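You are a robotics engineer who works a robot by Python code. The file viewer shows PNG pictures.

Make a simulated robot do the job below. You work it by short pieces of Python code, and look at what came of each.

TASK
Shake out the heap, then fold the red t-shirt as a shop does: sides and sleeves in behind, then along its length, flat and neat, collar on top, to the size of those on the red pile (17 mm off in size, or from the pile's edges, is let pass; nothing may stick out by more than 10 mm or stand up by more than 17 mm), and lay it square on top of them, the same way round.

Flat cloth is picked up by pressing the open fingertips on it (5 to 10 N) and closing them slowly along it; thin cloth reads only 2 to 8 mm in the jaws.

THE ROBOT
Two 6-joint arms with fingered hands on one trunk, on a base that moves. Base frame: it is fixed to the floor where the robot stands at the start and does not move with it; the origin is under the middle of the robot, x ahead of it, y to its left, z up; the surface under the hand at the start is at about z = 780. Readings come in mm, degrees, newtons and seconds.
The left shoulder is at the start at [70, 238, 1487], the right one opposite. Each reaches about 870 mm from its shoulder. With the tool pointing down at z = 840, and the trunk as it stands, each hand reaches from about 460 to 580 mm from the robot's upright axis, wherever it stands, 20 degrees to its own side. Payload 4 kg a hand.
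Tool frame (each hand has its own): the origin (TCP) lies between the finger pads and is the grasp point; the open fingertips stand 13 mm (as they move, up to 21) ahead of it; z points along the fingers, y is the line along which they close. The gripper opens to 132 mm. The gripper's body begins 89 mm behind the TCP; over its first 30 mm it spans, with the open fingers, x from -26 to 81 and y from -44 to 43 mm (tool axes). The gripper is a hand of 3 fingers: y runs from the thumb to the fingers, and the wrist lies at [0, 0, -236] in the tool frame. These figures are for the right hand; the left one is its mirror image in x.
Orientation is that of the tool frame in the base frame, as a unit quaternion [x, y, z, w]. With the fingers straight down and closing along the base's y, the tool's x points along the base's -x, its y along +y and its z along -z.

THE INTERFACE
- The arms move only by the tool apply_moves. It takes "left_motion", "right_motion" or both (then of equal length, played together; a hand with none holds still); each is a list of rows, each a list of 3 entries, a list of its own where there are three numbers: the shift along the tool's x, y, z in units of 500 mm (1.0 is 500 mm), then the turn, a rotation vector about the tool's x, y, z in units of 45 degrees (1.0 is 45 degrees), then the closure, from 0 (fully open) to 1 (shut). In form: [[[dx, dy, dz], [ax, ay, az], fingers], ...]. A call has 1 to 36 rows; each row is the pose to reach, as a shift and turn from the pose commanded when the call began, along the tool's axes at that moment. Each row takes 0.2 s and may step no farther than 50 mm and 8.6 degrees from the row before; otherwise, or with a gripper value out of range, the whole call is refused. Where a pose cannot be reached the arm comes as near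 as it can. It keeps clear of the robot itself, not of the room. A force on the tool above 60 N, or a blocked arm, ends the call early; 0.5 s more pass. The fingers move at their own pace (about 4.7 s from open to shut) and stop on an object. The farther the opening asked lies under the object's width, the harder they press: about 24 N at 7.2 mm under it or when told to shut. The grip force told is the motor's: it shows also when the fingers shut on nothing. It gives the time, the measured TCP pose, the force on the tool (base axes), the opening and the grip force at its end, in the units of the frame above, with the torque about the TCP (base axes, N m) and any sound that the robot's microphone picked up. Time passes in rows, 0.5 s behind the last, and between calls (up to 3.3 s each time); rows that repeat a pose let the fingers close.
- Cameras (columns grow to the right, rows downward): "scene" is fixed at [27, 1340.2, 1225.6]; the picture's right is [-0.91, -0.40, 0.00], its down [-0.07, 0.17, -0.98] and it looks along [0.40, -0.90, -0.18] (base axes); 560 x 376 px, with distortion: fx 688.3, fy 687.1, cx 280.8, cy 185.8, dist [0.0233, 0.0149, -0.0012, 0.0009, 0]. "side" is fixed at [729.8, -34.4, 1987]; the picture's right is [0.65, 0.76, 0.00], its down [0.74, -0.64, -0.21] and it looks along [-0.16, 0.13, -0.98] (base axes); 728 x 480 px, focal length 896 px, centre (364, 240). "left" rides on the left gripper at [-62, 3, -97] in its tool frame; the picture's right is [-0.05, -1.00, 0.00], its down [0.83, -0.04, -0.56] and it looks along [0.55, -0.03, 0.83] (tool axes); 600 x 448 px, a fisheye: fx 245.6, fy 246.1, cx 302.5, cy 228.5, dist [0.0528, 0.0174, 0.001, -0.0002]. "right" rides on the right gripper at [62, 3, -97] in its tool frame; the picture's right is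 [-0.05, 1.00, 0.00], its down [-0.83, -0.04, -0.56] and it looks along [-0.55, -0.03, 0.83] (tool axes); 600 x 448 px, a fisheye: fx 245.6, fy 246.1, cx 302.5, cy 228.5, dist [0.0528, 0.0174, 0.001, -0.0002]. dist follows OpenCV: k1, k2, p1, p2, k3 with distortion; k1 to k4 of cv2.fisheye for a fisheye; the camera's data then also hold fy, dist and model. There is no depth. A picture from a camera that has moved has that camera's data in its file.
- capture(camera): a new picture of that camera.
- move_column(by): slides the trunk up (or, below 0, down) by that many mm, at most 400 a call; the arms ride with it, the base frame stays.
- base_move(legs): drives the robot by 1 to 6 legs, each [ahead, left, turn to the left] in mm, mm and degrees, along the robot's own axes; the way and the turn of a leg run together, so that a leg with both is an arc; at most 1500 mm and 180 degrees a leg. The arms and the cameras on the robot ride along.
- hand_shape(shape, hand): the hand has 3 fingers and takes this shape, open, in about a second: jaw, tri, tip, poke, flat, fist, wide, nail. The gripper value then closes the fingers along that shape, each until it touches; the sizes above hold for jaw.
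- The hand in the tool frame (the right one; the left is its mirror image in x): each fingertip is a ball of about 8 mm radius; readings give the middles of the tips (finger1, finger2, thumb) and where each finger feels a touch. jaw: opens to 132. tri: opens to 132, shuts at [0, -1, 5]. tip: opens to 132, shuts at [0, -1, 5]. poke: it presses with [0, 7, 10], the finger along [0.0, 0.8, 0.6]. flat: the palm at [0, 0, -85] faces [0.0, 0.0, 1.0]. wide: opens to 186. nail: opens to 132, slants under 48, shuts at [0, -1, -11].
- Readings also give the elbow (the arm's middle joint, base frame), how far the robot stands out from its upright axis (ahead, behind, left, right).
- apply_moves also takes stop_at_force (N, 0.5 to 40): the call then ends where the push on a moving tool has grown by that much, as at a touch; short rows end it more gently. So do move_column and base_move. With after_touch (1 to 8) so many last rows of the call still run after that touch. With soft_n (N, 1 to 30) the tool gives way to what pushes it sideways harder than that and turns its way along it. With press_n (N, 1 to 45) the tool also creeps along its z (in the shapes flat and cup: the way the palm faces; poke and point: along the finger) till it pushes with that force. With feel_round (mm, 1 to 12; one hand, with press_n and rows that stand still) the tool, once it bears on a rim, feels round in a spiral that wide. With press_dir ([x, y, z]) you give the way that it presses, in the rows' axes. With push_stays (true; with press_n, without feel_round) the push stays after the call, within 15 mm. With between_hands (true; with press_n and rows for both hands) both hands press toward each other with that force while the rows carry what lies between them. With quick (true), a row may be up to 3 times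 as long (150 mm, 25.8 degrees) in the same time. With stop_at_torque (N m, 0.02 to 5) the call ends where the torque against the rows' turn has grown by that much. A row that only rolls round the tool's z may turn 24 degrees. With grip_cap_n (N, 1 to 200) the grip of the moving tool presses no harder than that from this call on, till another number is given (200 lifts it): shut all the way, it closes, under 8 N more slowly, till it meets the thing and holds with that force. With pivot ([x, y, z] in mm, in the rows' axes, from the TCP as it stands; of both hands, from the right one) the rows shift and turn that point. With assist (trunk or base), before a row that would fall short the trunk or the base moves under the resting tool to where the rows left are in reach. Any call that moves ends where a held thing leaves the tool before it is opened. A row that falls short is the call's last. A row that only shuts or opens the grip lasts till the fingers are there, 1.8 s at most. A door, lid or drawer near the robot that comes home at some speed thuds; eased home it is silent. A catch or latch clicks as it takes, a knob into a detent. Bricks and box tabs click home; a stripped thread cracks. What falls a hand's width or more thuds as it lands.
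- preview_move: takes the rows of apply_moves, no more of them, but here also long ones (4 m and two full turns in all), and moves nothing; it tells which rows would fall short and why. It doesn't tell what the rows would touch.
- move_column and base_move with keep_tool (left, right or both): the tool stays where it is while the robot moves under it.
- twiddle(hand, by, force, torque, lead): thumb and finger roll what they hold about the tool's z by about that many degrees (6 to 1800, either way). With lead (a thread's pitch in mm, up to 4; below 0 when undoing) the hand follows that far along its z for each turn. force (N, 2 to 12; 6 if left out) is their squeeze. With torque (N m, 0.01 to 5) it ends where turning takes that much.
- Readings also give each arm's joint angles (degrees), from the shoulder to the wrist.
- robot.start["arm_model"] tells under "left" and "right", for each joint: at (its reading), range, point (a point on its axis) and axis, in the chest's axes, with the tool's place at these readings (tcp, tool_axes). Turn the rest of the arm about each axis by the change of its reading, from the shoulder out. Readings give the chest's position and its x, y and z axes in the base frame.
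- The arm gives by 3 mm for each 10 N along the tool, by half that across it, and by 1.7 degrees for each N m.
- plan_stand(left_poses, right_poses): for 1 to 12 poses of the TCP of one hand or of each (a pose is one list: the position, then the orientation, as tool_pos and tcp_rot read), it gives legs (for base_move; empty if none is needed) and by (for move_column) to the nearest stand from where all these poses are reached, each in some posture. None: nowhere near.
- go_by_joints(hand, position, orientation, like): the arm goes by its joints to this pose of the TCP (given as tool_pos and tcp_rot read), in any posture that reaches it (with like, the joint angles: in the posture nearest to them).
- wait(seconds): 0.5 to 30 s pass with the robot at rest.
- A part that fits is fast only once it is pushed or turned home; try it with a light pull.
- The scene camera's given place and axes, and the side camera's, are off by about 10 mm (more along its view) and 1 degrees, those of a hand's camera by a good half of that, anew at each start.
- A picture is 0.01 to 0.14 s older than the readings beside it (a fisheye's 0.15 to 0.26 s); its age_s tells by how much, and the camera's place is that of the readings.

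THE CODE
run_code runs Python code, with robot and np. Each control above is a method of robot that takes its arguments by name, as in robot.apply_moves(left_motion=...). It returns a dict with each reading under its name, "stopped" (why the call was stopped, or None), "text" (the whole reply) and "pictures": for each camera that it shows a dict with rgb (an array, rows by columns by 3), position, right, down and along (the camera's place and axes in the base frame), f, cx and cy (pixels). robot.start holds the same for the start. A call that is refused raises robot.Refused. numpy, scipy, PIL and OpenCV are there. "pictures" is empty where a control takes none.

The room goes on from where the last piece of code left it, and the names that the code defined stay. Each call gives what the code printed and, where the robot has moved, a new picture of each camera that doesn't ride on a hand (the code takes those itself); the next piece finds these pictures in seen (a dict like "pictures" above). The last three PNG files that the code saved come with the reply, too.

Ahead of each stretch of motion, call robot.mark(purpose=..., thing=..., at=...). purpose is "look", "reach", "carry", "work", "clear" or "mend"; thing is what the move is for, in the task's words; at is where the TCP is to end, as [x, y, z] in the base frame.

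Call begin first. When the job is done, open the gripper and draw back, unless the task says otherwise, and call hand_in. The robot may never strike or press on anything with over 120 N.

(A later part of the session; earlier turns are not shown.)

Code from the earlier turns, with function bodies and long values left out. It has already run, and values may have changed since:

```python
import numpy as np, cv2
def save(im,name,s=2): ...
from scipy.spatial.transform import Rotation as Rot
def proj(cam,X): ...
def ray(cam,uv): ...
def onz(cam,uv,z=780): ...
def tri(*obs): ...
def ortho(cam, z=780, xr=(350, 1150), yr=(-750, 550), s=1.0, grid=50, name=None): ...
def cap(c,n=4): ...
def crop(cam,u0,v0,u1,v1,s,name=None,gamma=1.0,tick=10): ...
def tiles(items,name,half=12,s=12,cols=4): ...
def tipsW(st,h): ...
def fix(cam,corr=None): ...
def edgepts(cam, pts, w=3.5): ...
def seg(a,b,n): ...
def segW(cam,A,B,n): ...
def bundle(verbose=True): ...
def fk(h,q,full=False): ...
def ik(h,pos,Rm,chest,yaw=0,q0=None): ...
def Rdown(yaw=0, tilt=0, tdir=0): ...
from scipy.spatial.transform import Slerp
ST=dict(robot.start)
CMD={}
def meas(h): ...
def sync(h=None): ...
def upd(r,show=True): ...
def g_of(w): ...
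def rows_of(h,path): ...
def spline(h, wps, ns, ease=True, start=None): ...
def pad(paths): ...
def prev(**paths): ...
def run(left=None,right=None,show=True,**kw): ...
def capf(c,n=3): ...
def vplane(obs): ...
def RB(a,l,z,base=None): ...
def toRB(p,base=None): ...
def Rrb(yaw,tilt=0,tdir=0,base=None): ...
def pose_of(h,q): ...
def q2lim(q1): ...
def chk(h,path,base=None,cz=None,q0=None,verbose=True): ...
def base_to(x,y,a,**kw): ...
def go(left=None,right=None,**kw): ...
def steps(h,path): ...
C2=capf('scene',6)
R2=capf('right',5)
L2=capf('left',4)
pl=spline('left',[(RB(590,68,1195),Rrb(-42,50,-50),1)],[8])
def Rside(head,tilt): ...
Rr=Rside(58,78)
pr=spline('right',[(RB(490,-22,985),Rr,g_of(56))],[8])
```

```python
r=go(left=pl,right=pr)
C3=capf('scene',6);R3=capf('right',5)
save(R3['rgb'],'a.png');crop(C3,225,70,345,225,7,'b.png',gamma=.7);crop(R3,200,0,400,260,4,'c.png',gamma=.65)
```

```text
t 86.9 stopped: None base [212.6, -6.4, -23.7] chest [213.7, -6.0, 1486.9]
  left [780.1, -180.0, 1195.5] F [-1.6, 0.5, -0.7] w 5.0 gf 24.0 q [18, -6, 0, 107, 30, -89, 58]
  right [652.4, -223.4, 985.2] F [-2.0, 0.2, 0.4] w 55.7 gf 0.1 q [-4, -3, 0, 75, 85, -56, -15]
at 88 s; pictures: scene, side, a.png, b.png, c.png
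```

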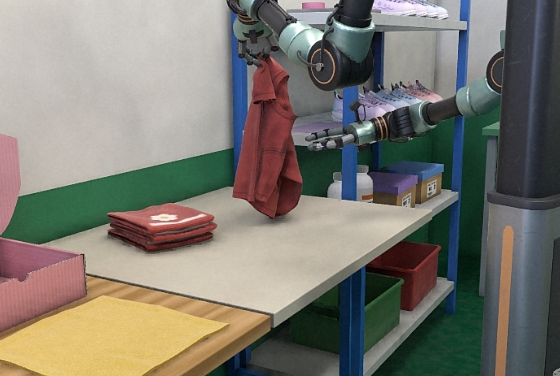

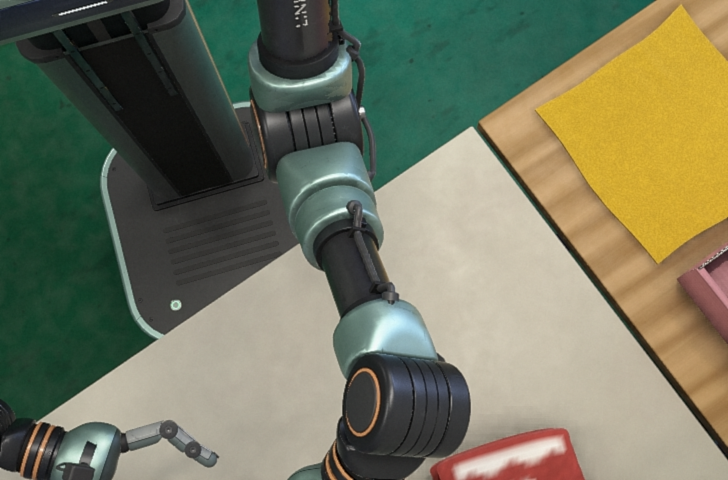

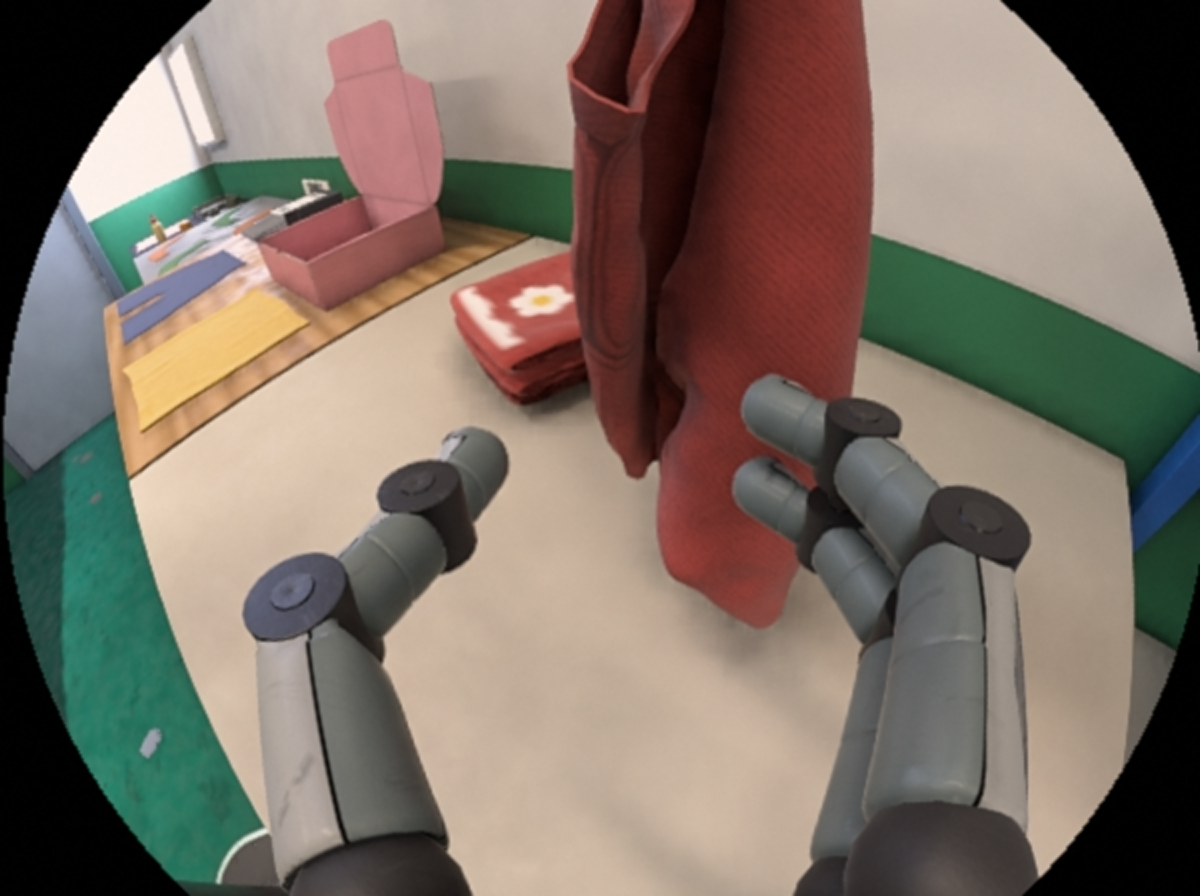

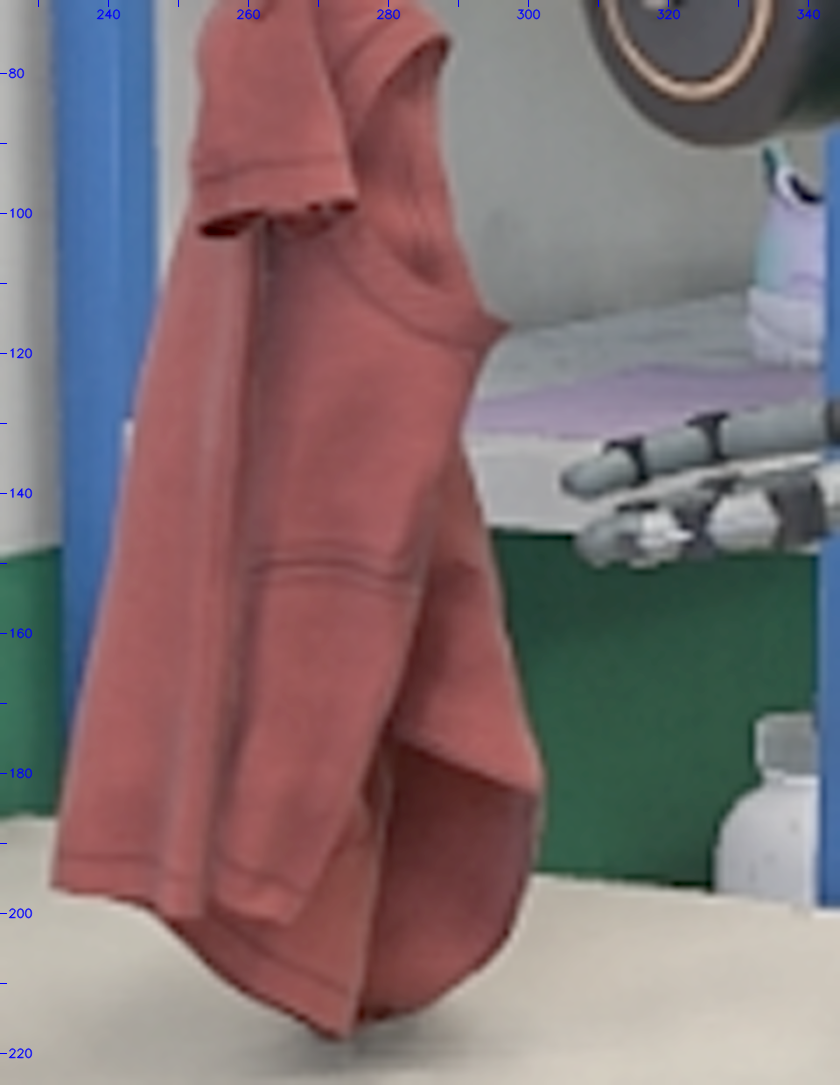

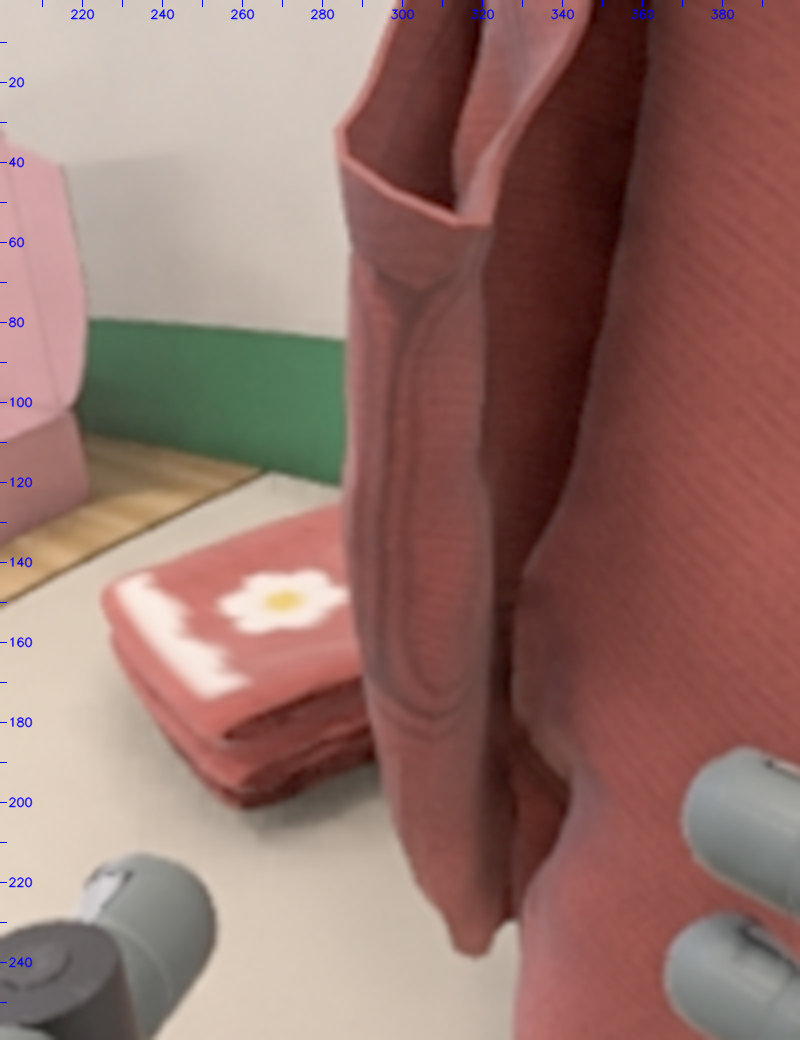

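```python
for nm,obs in {
 'shoulder end':[(C3,(285.5,153)),(R3,(308,178))],
 'neck2':[(C3,(297.5,116)),(R3,(318,55))],
 'sleeve tip':[(C3,(266,201)),(R3,(318,238))],
 'bulge':[(C3,(302,183)),(R3,(333,283))],
 'bulge crease':[(C3,(293,151)),(R3,(338,188))],
 }.items():
    X,e=tri(*obs);print(nm,X.round(1),e,toRB(X).round())
p0,R0=meas('right')
X=tri((C3,(285.5,153)),(R3,(308,178)))[0]; print(R0.T@(X-p0))
for uv in [(291,172),(322,165),(328,165)]:
    d=ray(R3,uv); t=np.linalg.norm(X-R3['position']); print(uv,(R0.T@(R3['position']+d*t-p0)).round(1))
```

```text
shoulder end [ 710.3 -181.9  965.5] [1.8 1.8] [526.  39.]
neck2 [ 689.3 -205.4 1055.1] [1.6 1.6] [516.   9.]
sleeve tip [ 754.5 -161.9  844.4] [2.1 2.1] [559.  75.]
bulge [ 683.6 -220.9  886.4] [0.1 0.1] [517.  -7.]
bulge crease [ 703.7 -210.   968.6] [0.3 0.3] [532.  11.]
[-4.34875788 -1.86021016 73.78749007]
(291, 172) [ -1.  -14.7  74.5]
(322, 165) [ 2.7  8.5 76.2]
(328, 165) [ 2.6 13.  75.9]
at 88 s; pictures: none, as the robot has not moved
```

```python
sync('right');p0,R0=CMD['right']
T=lambda x,y,z: p0+R0@np.array([x,y,z],float)
pr=spline('right',[(T(-3,-20,40),R0,g_of(44)),(T(-3,-20,64),R0,g_of(44)),(T(-3,-13,81),R0,g_of(44))],[3,2,4])
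chk('right',pr)
r=go(right=pr)
C4=capf('scene',4);R4=capf('right',3)
save(R4['rgb'],'a.png');crop(C4,225,70,345,225,7,'b.png',gamma=.7)
```

```text
right maxerr 0.0 body margin -1.1 qmin [-4, -11, 0, 59, 82, -55, -23] qmax [5, -3, 0, 74, 85, -50, -15]
Traceback (most recent call last):
  File "code42", line 6, in <module>
    r=go(right=pr)
  File "code24", line 5, in go
    if 'every row is in reach' not in tx: raise RuntimeError(tx)
                                          ^^^^^^^^^^^^^^^^^^^^^^
RuntimeError: right hand would fall short: row 6, 7, 8, 9 (row 6: the arm would meet the robot's body; short by 7.0 mm and 0.0 degrees; the last pose is in reach with the trunk moved by -750.0 mm; with assist the robot looks for a place from which the rows are in reach)
right fingertips at the last pose, as now bent (base frame): [[736.0, -193.0, 976.0], [732.0, -196.0, 952.0], [692.0, -135.0, 964.0]]
at 88 s; pictures: scene, side
```

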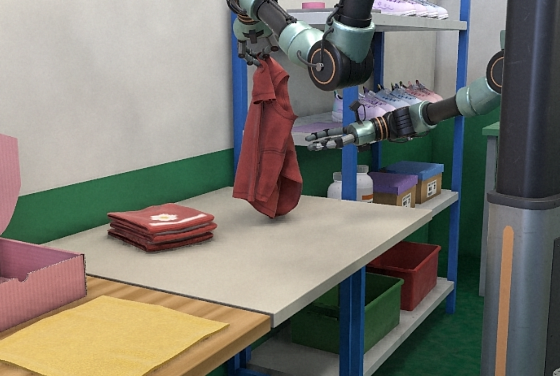

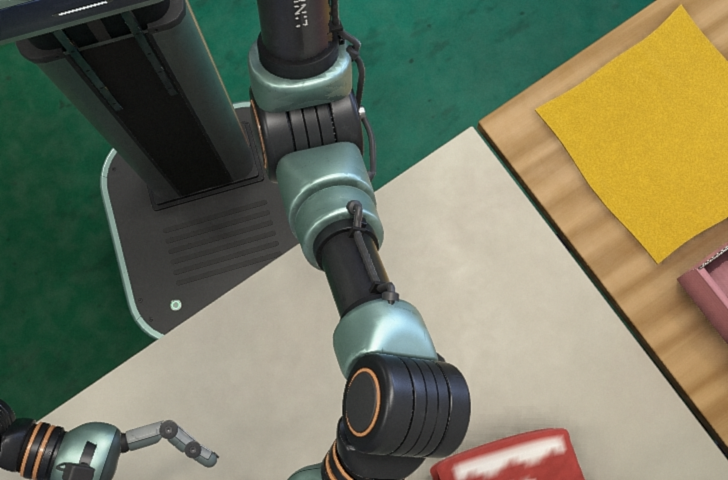

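```python
Rg=Rside(66,82)
pr=spline('right',[(T(-3,-19,38),Rside(63,80),g_of(44)),(T(-3,-19,61),Rg,g_of(44)),(T(-3,-13,79),Rg,g_of(44))],[3,2,4])
chk('right',pr)
r=go(right=pr)
C4=capf('scene',4);R4=capf('right',3)
save(R4['rgb'],'a.png');crop(C4,225,70,345,225,7,'b.png',gamma=.7)
```

```text
right maxerr 0.0 body margin 2.0 qmin [-3, -8, 0, 46, 85, -61, -31] qmax [13, -3, 0, 74, 90, -56, -16]
t 90.5 stopped: None base [212.5, -6.4, -23.7] chest [214.1, -5.6, 1486.9]
  left [780.4, -179.4, 1194.9] F [-1.6, 0.4, -0.8] w 5.0 gf 23.8 q [18, -6, 0, 107, 30, -89, 58]
  right [708.6, -168.9, 965.3] F [-2.0, 0.0, 0.4] w 43.7 gf 0.0 q [13, -8, 0, 46, 90, -60, -30]
at 91 s; pictures: scene, side, a.png, b.png
```

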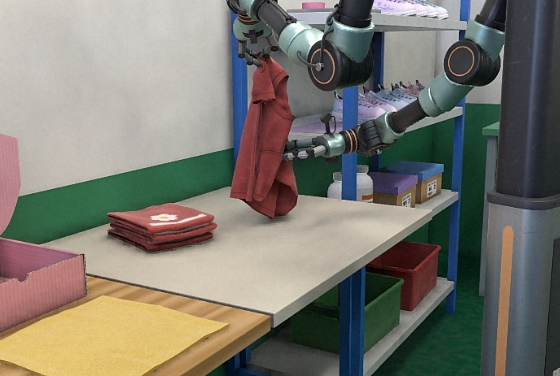

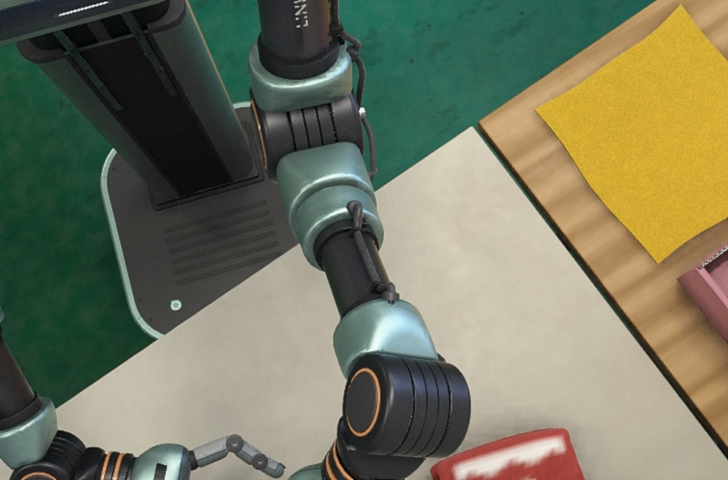

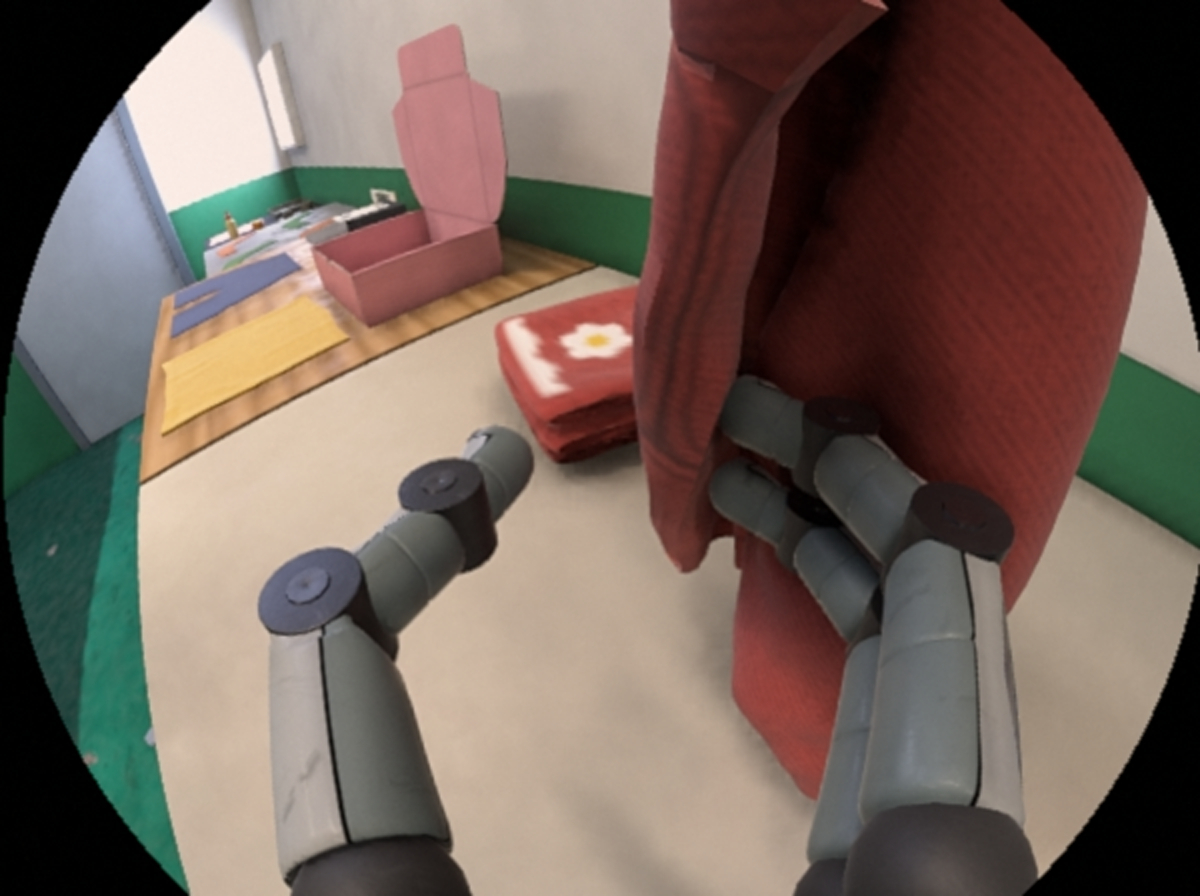

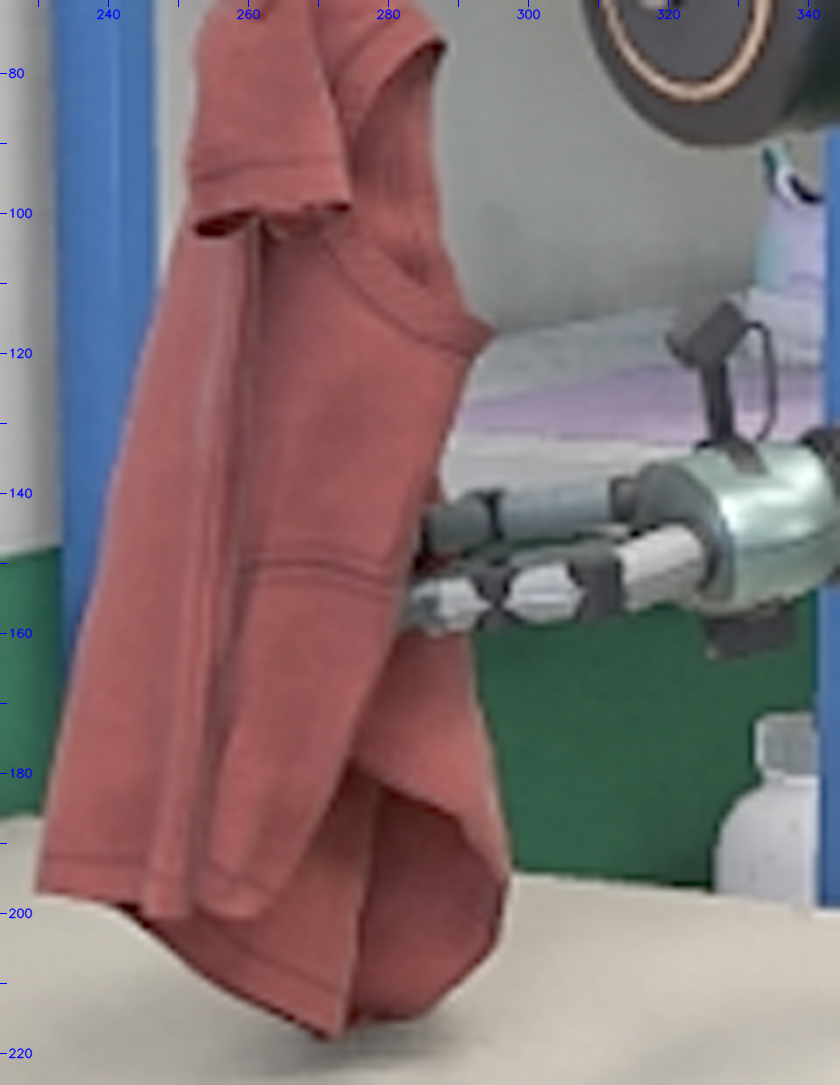

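```python
sync('right');p0,R0=CMD['right']
X,e=tri((C4,(282,153)),(R4,(340,233)));t=R0.T@(X-p0);print(t.round(1),e)
dz=float(np.clip(t[2]+7,0,12)); print(dz)
pr=[(T(0,y,z),R0,g_of(w)) for y,z,w in [(1,dz*.5,44),(2,dz,39),(4,dz,33),(5,dz,28),(6,dz,22),(7,dz,17),(8,dz,11),(8,dz,5),(8,dz,0),(8,dz,0)]]
r=go(right=pr)
C4=capf('scene',4);R4=capf('right',3)
save(R4['rgb'],'a.png');crop(C4,225,70,345,225,7,'b.png',gamma=.7)
```

```text
[-1.1 13.8 -0.8] [3.5 3.5]
6.219698843972394
t 95.1 stopped: None base [212.5, -6.4, -23.7] chest [214.1, -5.6, 1486.9]
  left [780.4, -179.3, 1194.9] F [-1.7, 0.5, -1.0] w 5.0 gf 23.6 q [18, -6, 0, 107, 30, -89, 58]
  right [718.4, -171.0, 964.5] F [-2.0, 0.0, 0.5] w 7.9 gf 24.0 q [16, -8, 0, 42, 91, -60, -32]
at 95 s; pictures: scene, side, a.png, b.png
```

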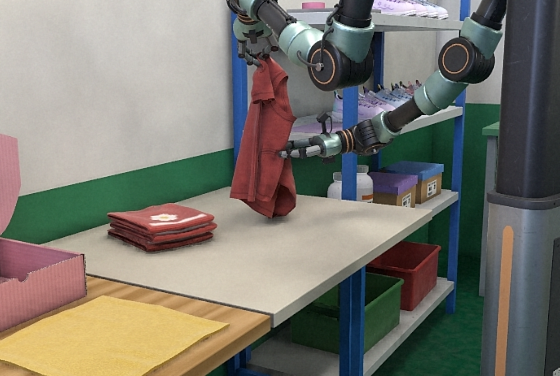

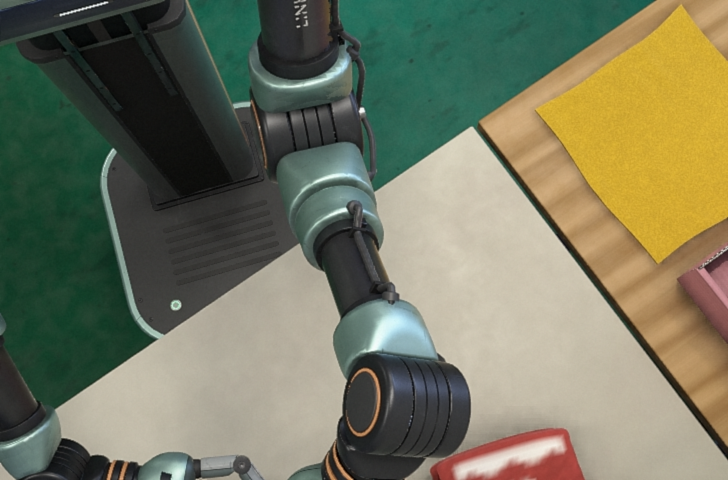

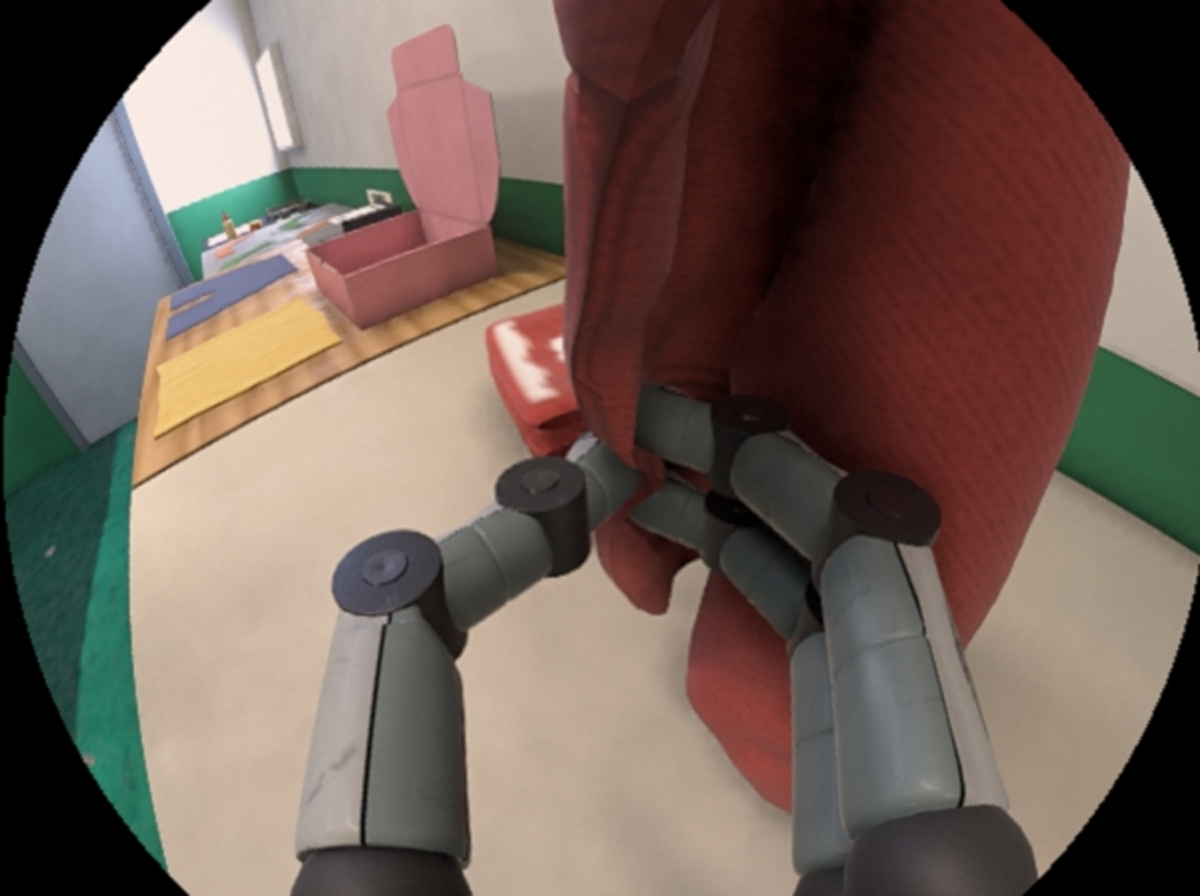

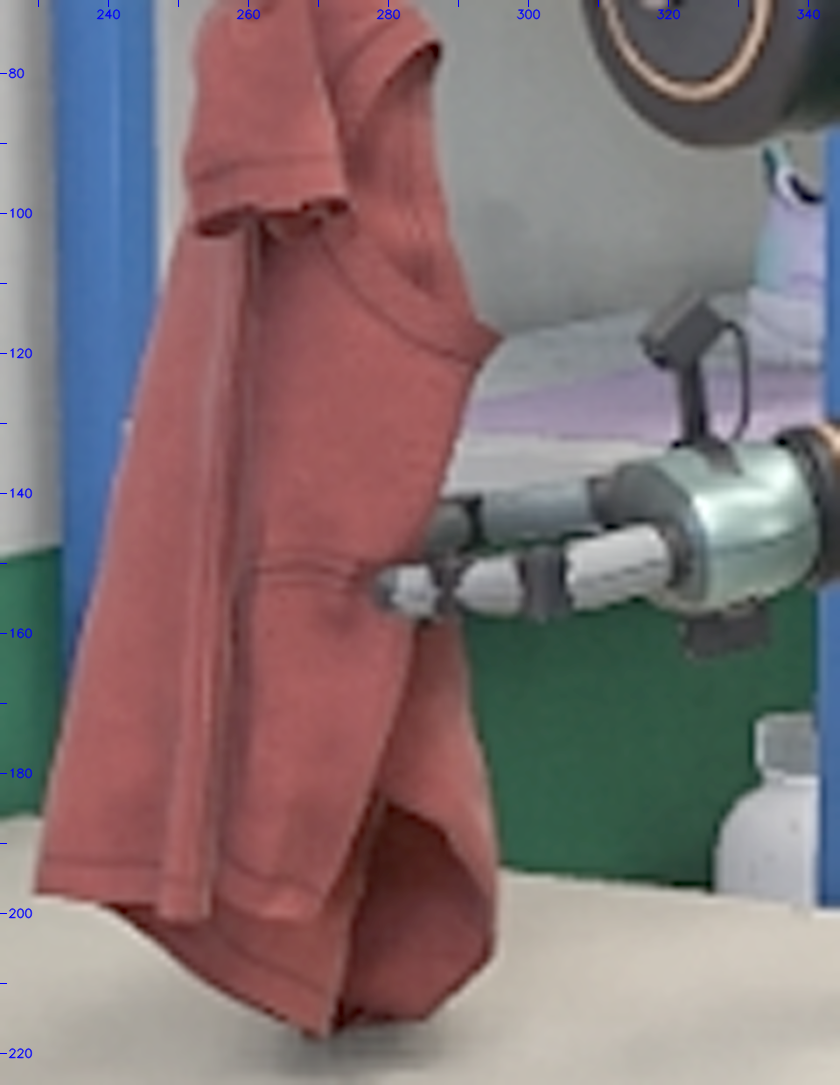

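```python
robot.mark(purpose='work',thing='red t-shirt (spread it by the shoulders and shake it out)',at=RB(610,-116,1215).tolist())
sync()
def smooth(n): 
    t=np.arange(1,n+1,dtype=float); a=min(2.5,n/3); v=1/(n-a)
    return np.where(t<a,v*t*t/(2*a),np.where(t>n-a,1-v*(n-t)**2/(2*a),v*(t-a/2)))
(pL0,RL0),(pR0,RR0)=CMD['left'],CMD['right']
pL1,pR1=RB(610,117,1215),RB(610,-117,1215); RL1=Rrb(-90,42,-18); RR1=Rrb(-90,42,18)
n=18; pl=[];pr=[]
d0=pL0-pR0;d1=pL1-pR1; rv=Rot.align_vectors([d1/np.linalg.norm(d1)],[d0/np.linalg.norm(d0)])[0].as_rotvec()
for s in smooth(n):
    Ld=(1-s)*np.linalg.norm(d0)+s*np.linalg.norm(d1)-18*np.sin(np.pi*s)
    d=Rot.from_rotvec(rv*s).apply(d0/np.linalg.norm(d0))*Ld
    a=(1-s)*pL0+s*pL1
    pl.append((a,Slerp([0,1],Rot.from_matrix([RL0,RL1]))(s).as_matrix(),1)); pr.append((a-d,Slerp([0,1],Rot.from_matrix([RR0,RR1]))(s).as_matrix(),1))
chk('left',pl);chk('right',pr);prev(left=pl,right=pr)
r=go(left=pl,right=pr)
C4=capf('scene',4);R4=capf('right',3);L4=capf('left',3)
save(R4['rgb'],'a.png');save(L4['rgb'],'b.png');crop(C4,190,20,370,240,5,'c.png',gamma=.8)
```

```text
left maxerr 0.0 body margin -7.1 qmin [18, -18, 0, 106, -5, -95, -2] qmax [21, -6, 0, 111, 30, -89, 57]
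right maxerr 0.0 body margin -7.3 qmin [4, -18, 0, 44, -5, -91, -31] qmax [20, -3, 0, 111, 90, -58, 8]
left 18 max step (3.6, 4.0)
right 18 max step (22.8, 4.7)
left hand would fall short: row 9, 10, 11, 12, 13, 14, 15, 16, 17, 18 (row 9: the arm would meet the robot's body; short by 6.0 mm and 6.0 degrees; no clear posture reaches the last pose from here; it does with the base -100.0 mm ahead and 0.0 to the left; it does with the tool turned by [7.0, 13.0, -3.0] degrees about the base axes; with assist the robot looks for a place from which the rows are in reach)
right hand would fall short: row 15, 16, 17, 18 (row 15: the arm would meet the robot's body; short by 20.0 mm and 4.0 degrees; no clear posture reaches the last pose from here; it does with the base 71.0 mm ahead and 71.0 to the left; it does with the tool turned by [11.0, 6.0, 9.0] degrees about the base axes; with assist the robot looks for a place from which the rows are in reach)
left fingertips at the last pose, as now bent (base frame): [[820.0, -159.0, 1220.0], [829.0, -137.0, 1214.0], [815.0, -144.0, 1212.0]]
right fingertips at the last pose, as now bent (base frame): [[734.0, -351.0, 1221.0], [727.0, -373.0, 1216.0], [721.0, -357.0, 1212.0]]
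Traceback (most recent call last):
  File "code45", line 17, in <module>
    r=go(left=pl,right=pr)
  File "code24", line 5, in go
    if 'every row is in reach' not in tx: raise RuntimeError(tx)
                                          ^^^^^^^^^^^^^^^^^^^^^^
RuntimeError: left hand would fall short: row 9, 10, 11, 12, 13, 14, 15, 16, 17, 18 (row 9: the arm would meet the robot's body; short by 6.0 mm and 6.0 degrees; no clear posture reaches the last pose from here; it does with the base -100.0 mm ahead and 0.0 to the left; it does with the tool turned by [7.0, 13.0, -3.0] degrees about the base axes; with assist the robot looks for a place from which the rows are in reach)
right hand would fall short: row 15, 16, 17, 18 (row 15: the arm would meet the robot's body; short by 20.0 mm and 4.0 degrees; no clear posture reaches the last pose from here; it does with the base 71.0 mm ahead and 71.0 to the left; it does with the tool turned by [11.0, 6.0, 9.0] degrees about the base axes; with assist the robot looks for a place from which the rows are in reach)
left fingertips at the last pose, as now bent (base frame): [[820.0, -159.0, 1220.0], [829.0, -137.0, 1214.0], [815.0, -144.0, 1212.0]]
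right fingertips at the last pose, as now bent (base frame): [[734.0, -351.0, 1221.0], [727.0, -373.0, 1216.0], [721.0, -357.0, 1212.0]]
at 95 s; pictures: scene, side
```

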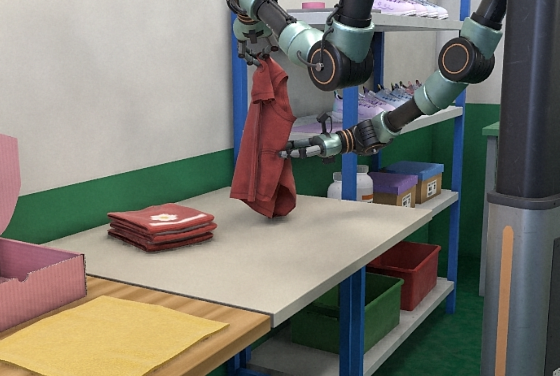

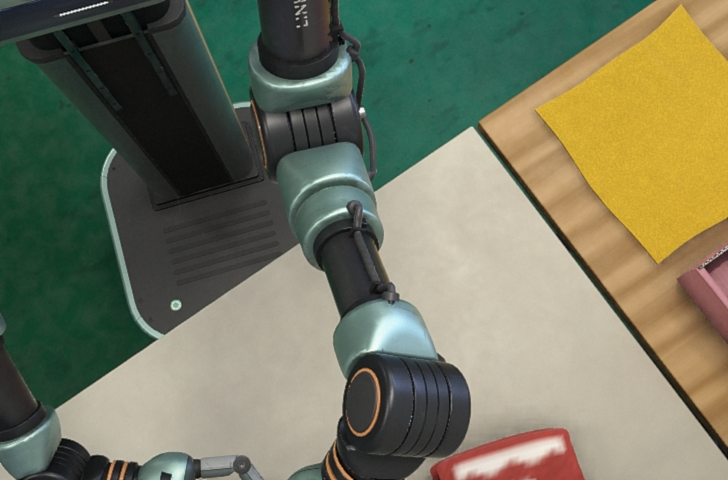

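```python
def Rh(h,pitch,lean,yaw=0,head=None):
    # neutral roll (thumb near, fingers far); pitch forward, lean inward about the closing line; yaw of the whole about the vertical
    s=1 if h=='left' else -1
    ba=ST['robot x, y, heading'][2] if head is None else head
    R0=Rot.from_matrix(Rdown(-90))
    return (Rot.from_euler('z',ba+yaw,degrees=True)*Rot.from_euler('y',-pitch,degrees=True)*Rot.from_euler('x',-s*lean,degrees=True)*R0).as_matrix()
print(Rh('left',40,22,head=0).round(2))
RL1=Rh('left',42,22); RR1=Rh('right',42,22)
pl=[];pr=[]
for s in smooth(n):
    Ld=(1-s)*np.linalg.norm(d0)+s*np.linalg.norm(d1)-18*np.sin(np.pi*s)
    d=Rot.from_rotvec(rv*s).apply(d0/np.linalg.norm(d0))*Ld
    a=(1-s)*pL0+s*pL1
    pl.append((a,Slerp([0,1],Rot.from_matrix([RL0,RL1]))(s).as_matrix(),1)); pr.append((a-d,Slerp([0,1],Rot.from_matrix([RR0,RR1]))(s).as_matrix(),1))
chk('left',pl);chk('right',pr);prev(left=pl,right=pr)
r=go(left=pl,right=pr)
C4=capf('scene',4);R4=capf('right',3);L4=capf('left',3)
save(R4['rgb'],'a.png');save(L4['rgb'],'b.png');crop(C4,190,20,370,240,5,'c.png',gamma=.8)
```

```text
[[ 0.24  0.77  0.6 ]
 [ 0.93  0.   -0.37]
 [-0.29  0.64 -0.71]]
left maxerr 0.0 body margin 2.8 qmin [18, -8, 0, 106, 15, -91, -3] qmax [20, -6, 0, 111, 30, -89, 56]
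right maxerr 0.0 body margin 2.2 qmin [5, -8, 0, 44, 15, -89, -31] qmax [19, 0, 0, 111, 90, -59, 2]
left 18 max step (3.6, 4.1)
right 18 max step (22.8, 4.4)
every row is in reach
left fingertips at the last pose, as now bent (base frame): [[818.0, -159.0, 1221.0], [830.0, -139.0, 1214.0], [815.0, -144.0, 1212.0]]
right fingertips at the last pose, as now bent (base frame): [[732.0, -349.0, 1222.0], [729.0, -372.0, 1215.0], [721.0, -357.0, 1212.0]]
t 99.5 stopped: None base [212.5, -6.4, -23.7] chest [214.1, -5.8, 1486.9]
  left [817.7, -144.6, 1215.2] F [-0.9, 0.2, -0.6] w 5.0 gf 24.7 q [19, -8, 0, 112, 15, -89, -3]
  right [723.8, -359.0, 1214.7] F [-1.3, -0.1, -0.3] w 6.5 gf 24.2 q [19, -8, 0, 111, 15, -89, -4]
at 101 s; pictures: scene, side, a.png, b.png, c.png
```

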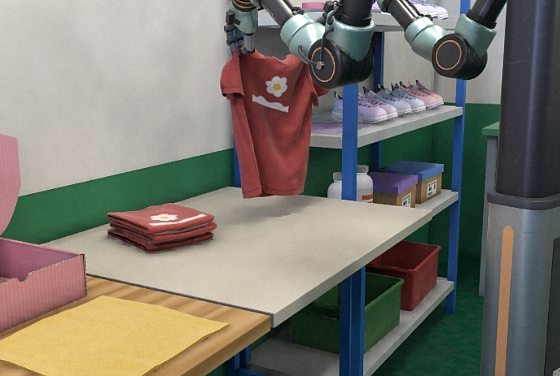

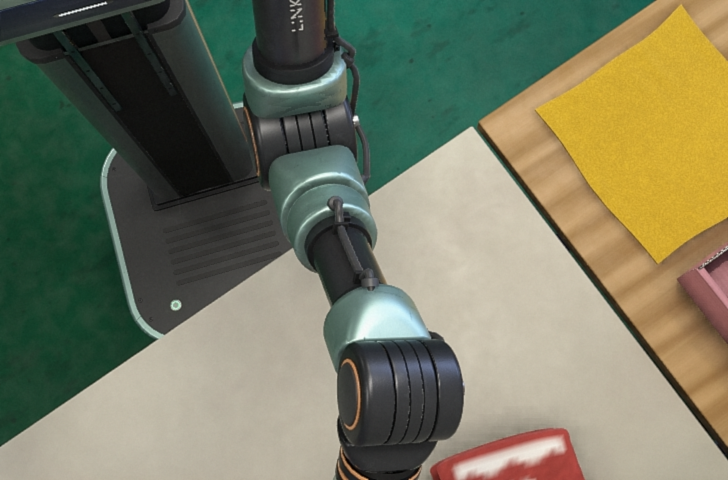

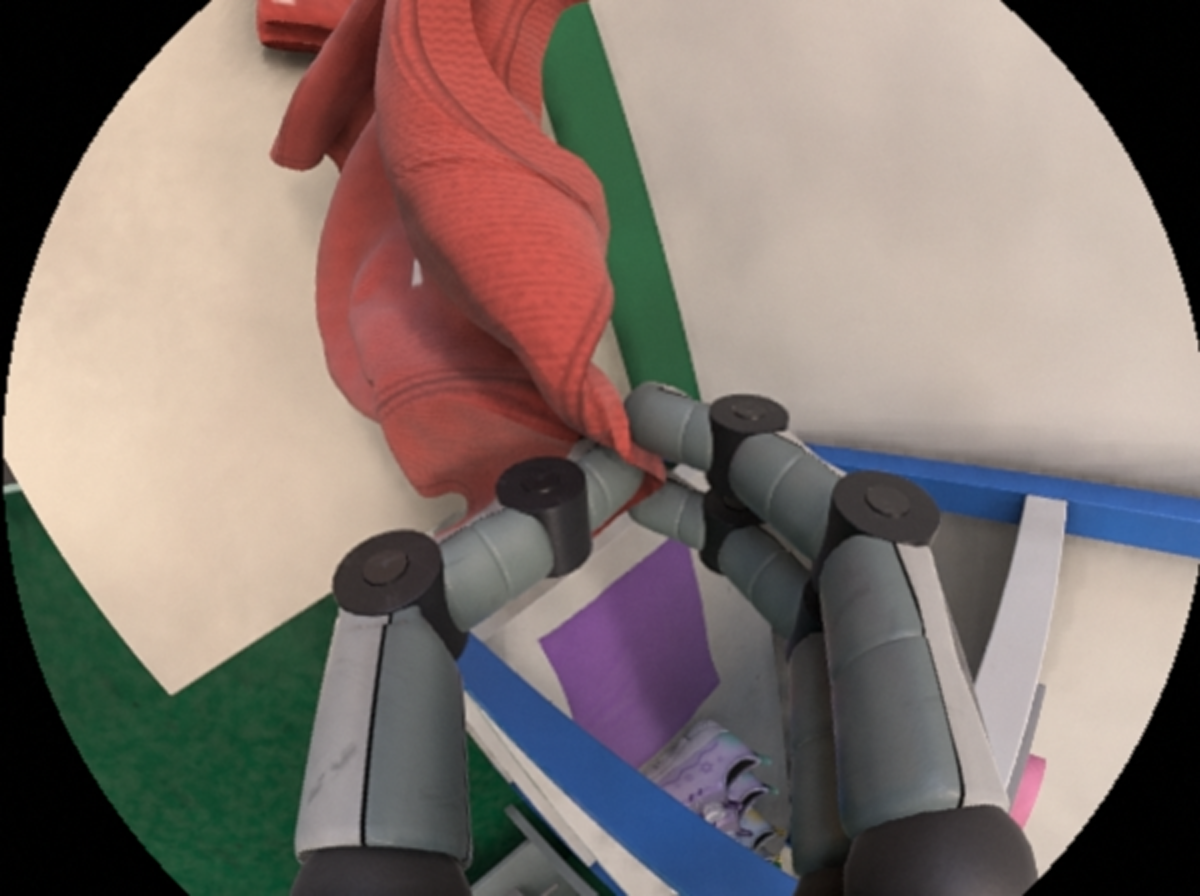

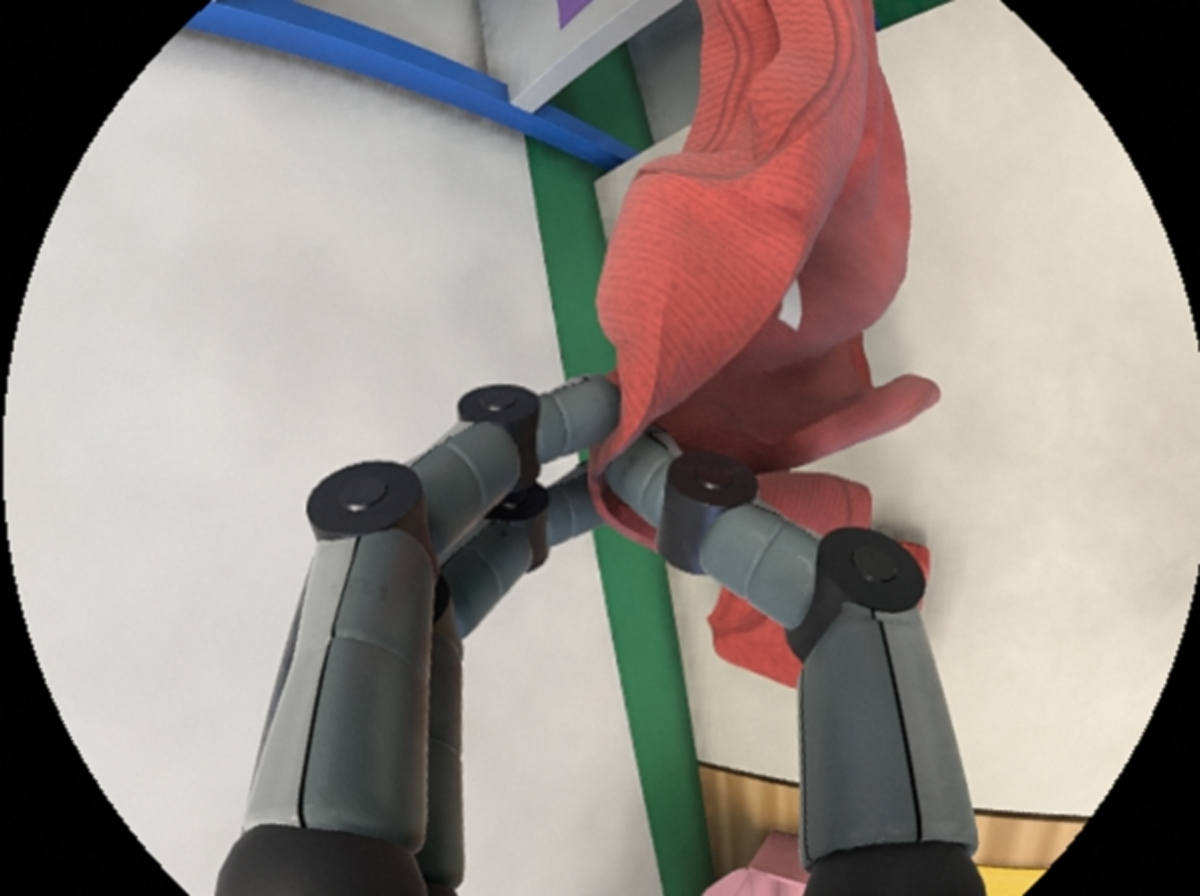

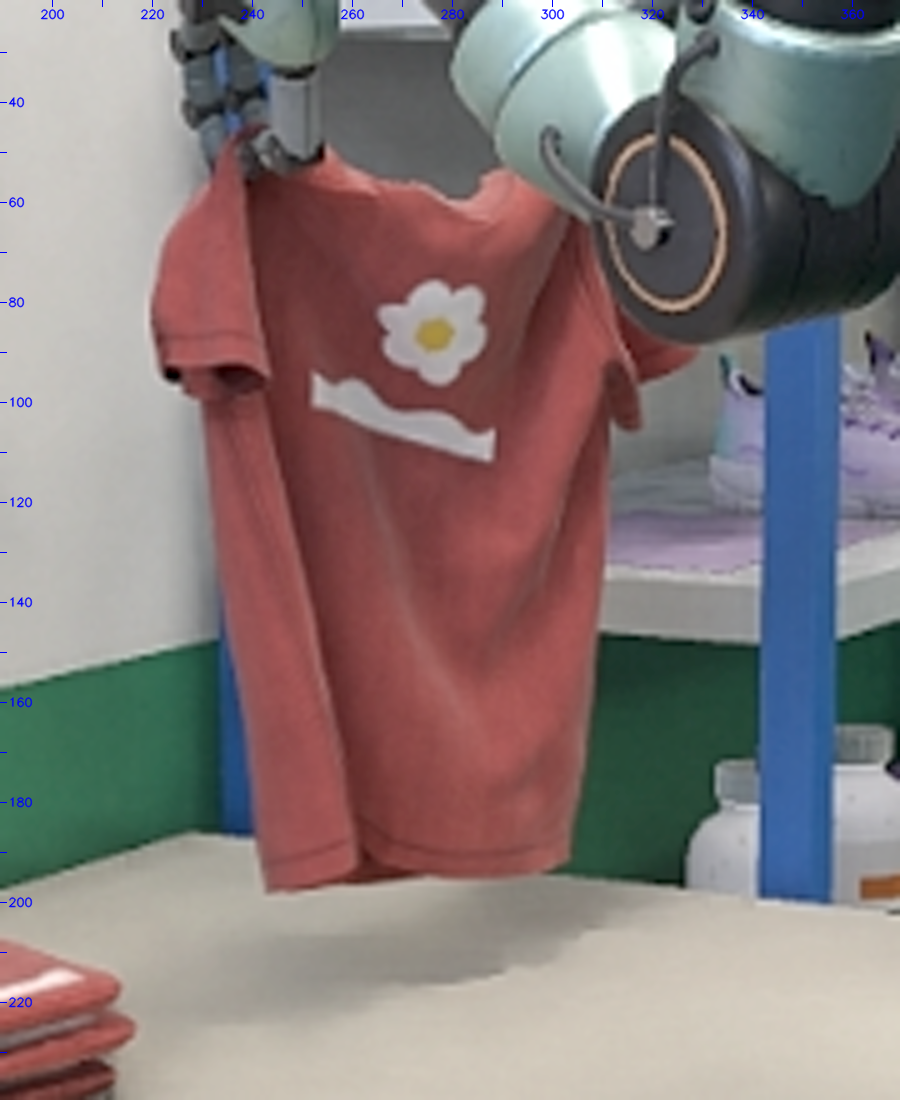

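```python
def both(a,z,half,pitch,lean,yl,yr,c=0):
    return (RB(a,c+half,z),Rh('left',pitch,lean,-yl),1),(RB(a,c-half,z),Rh('right',pitch,lean,yr),1)
Lw,Rw=both(620,1235,123,36,15,32,18)
pl=spline('left',[Lw],[6]);pr=spline('right',[Rw],[6])
chk('left',pl);chk('right',pr)
r=go(left=pl,right=pr)
seq=[(665,1275),(600,1205),(665,1275),(600,1205),(665,1275),(620,1235),(620,1235)]
seq=[s for s in seq for k in range(1)]
W=[both(a,z,122,36,15,32,18) for a,z in seq]
pl=[w[0] for w in W];pr=[w[1] for w in W]
chk('left',pl);chk('right',pr);prev(left=pl,right=pr)
C4=capf('scene',3);L4=capf('left',2);save(L4['rgb'],'b.png');crop(C4,190,20,370,240,5,'c.png',gamma=.8)
```

```text
left maxerr 0.0 body margin 4.0 qmin [20, -7, 0, 95, 17, -103, -22] qmax [35, 2, 0, 110, 34, -90, -4]
right maxerr 0.0 body margin 3.2 qmin [20, -8, 0, 102, 15, -101, -11] qmax [31, -3, 0, 110, 22, -90, -4]
t 102.7 stopped: None base [212.5, -6.4, -23.7] chest [215.1, -6.2, 1486.9]
  left [829.8, -143.3, 1234.7] F [-1.8, 0.2, -0.4] w 5.0 gf 23.9 q [34, 2, 0, 96, 34, -104, -21]
  right [730.3, -368.4, 1234.6] F [-1.2, 0.0, -0.4] w 6.2 gf 23.8 q [31, -3, 0, 102, 22, -102, -11]
left maxerr 0.0 body margin 14.2 qmin [29, 1, 0, 83, 33, -103, -23] qmax [45, 1, 0, 99, 34, -102, -22]
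right maxerr 0.0 body margin 8.2 qmin [25, -4, 0, 91, 22, -101, -13] qmax [41, -3, 0, 105, 23, -99, -11]
left 7 max step (95.5, 0.0)
right 7 max step (95.5, 0.0)
every row is in reach
left fingertips at the last pose, as now bent (base frame): [[822.0, -157.0, 1239.0], [842.0, -145.0, 1234.0], [827.0, -142.0, 1232.0]]
right fingertips at the last pose, as now bent (base frame): [[737.0, -356.0, 1239.0], [739.0, -379.0, 1235.0], [728.0, -367.0, 1232.0]]
at 103 s; pictures: scene, side, b.png, c.png
```

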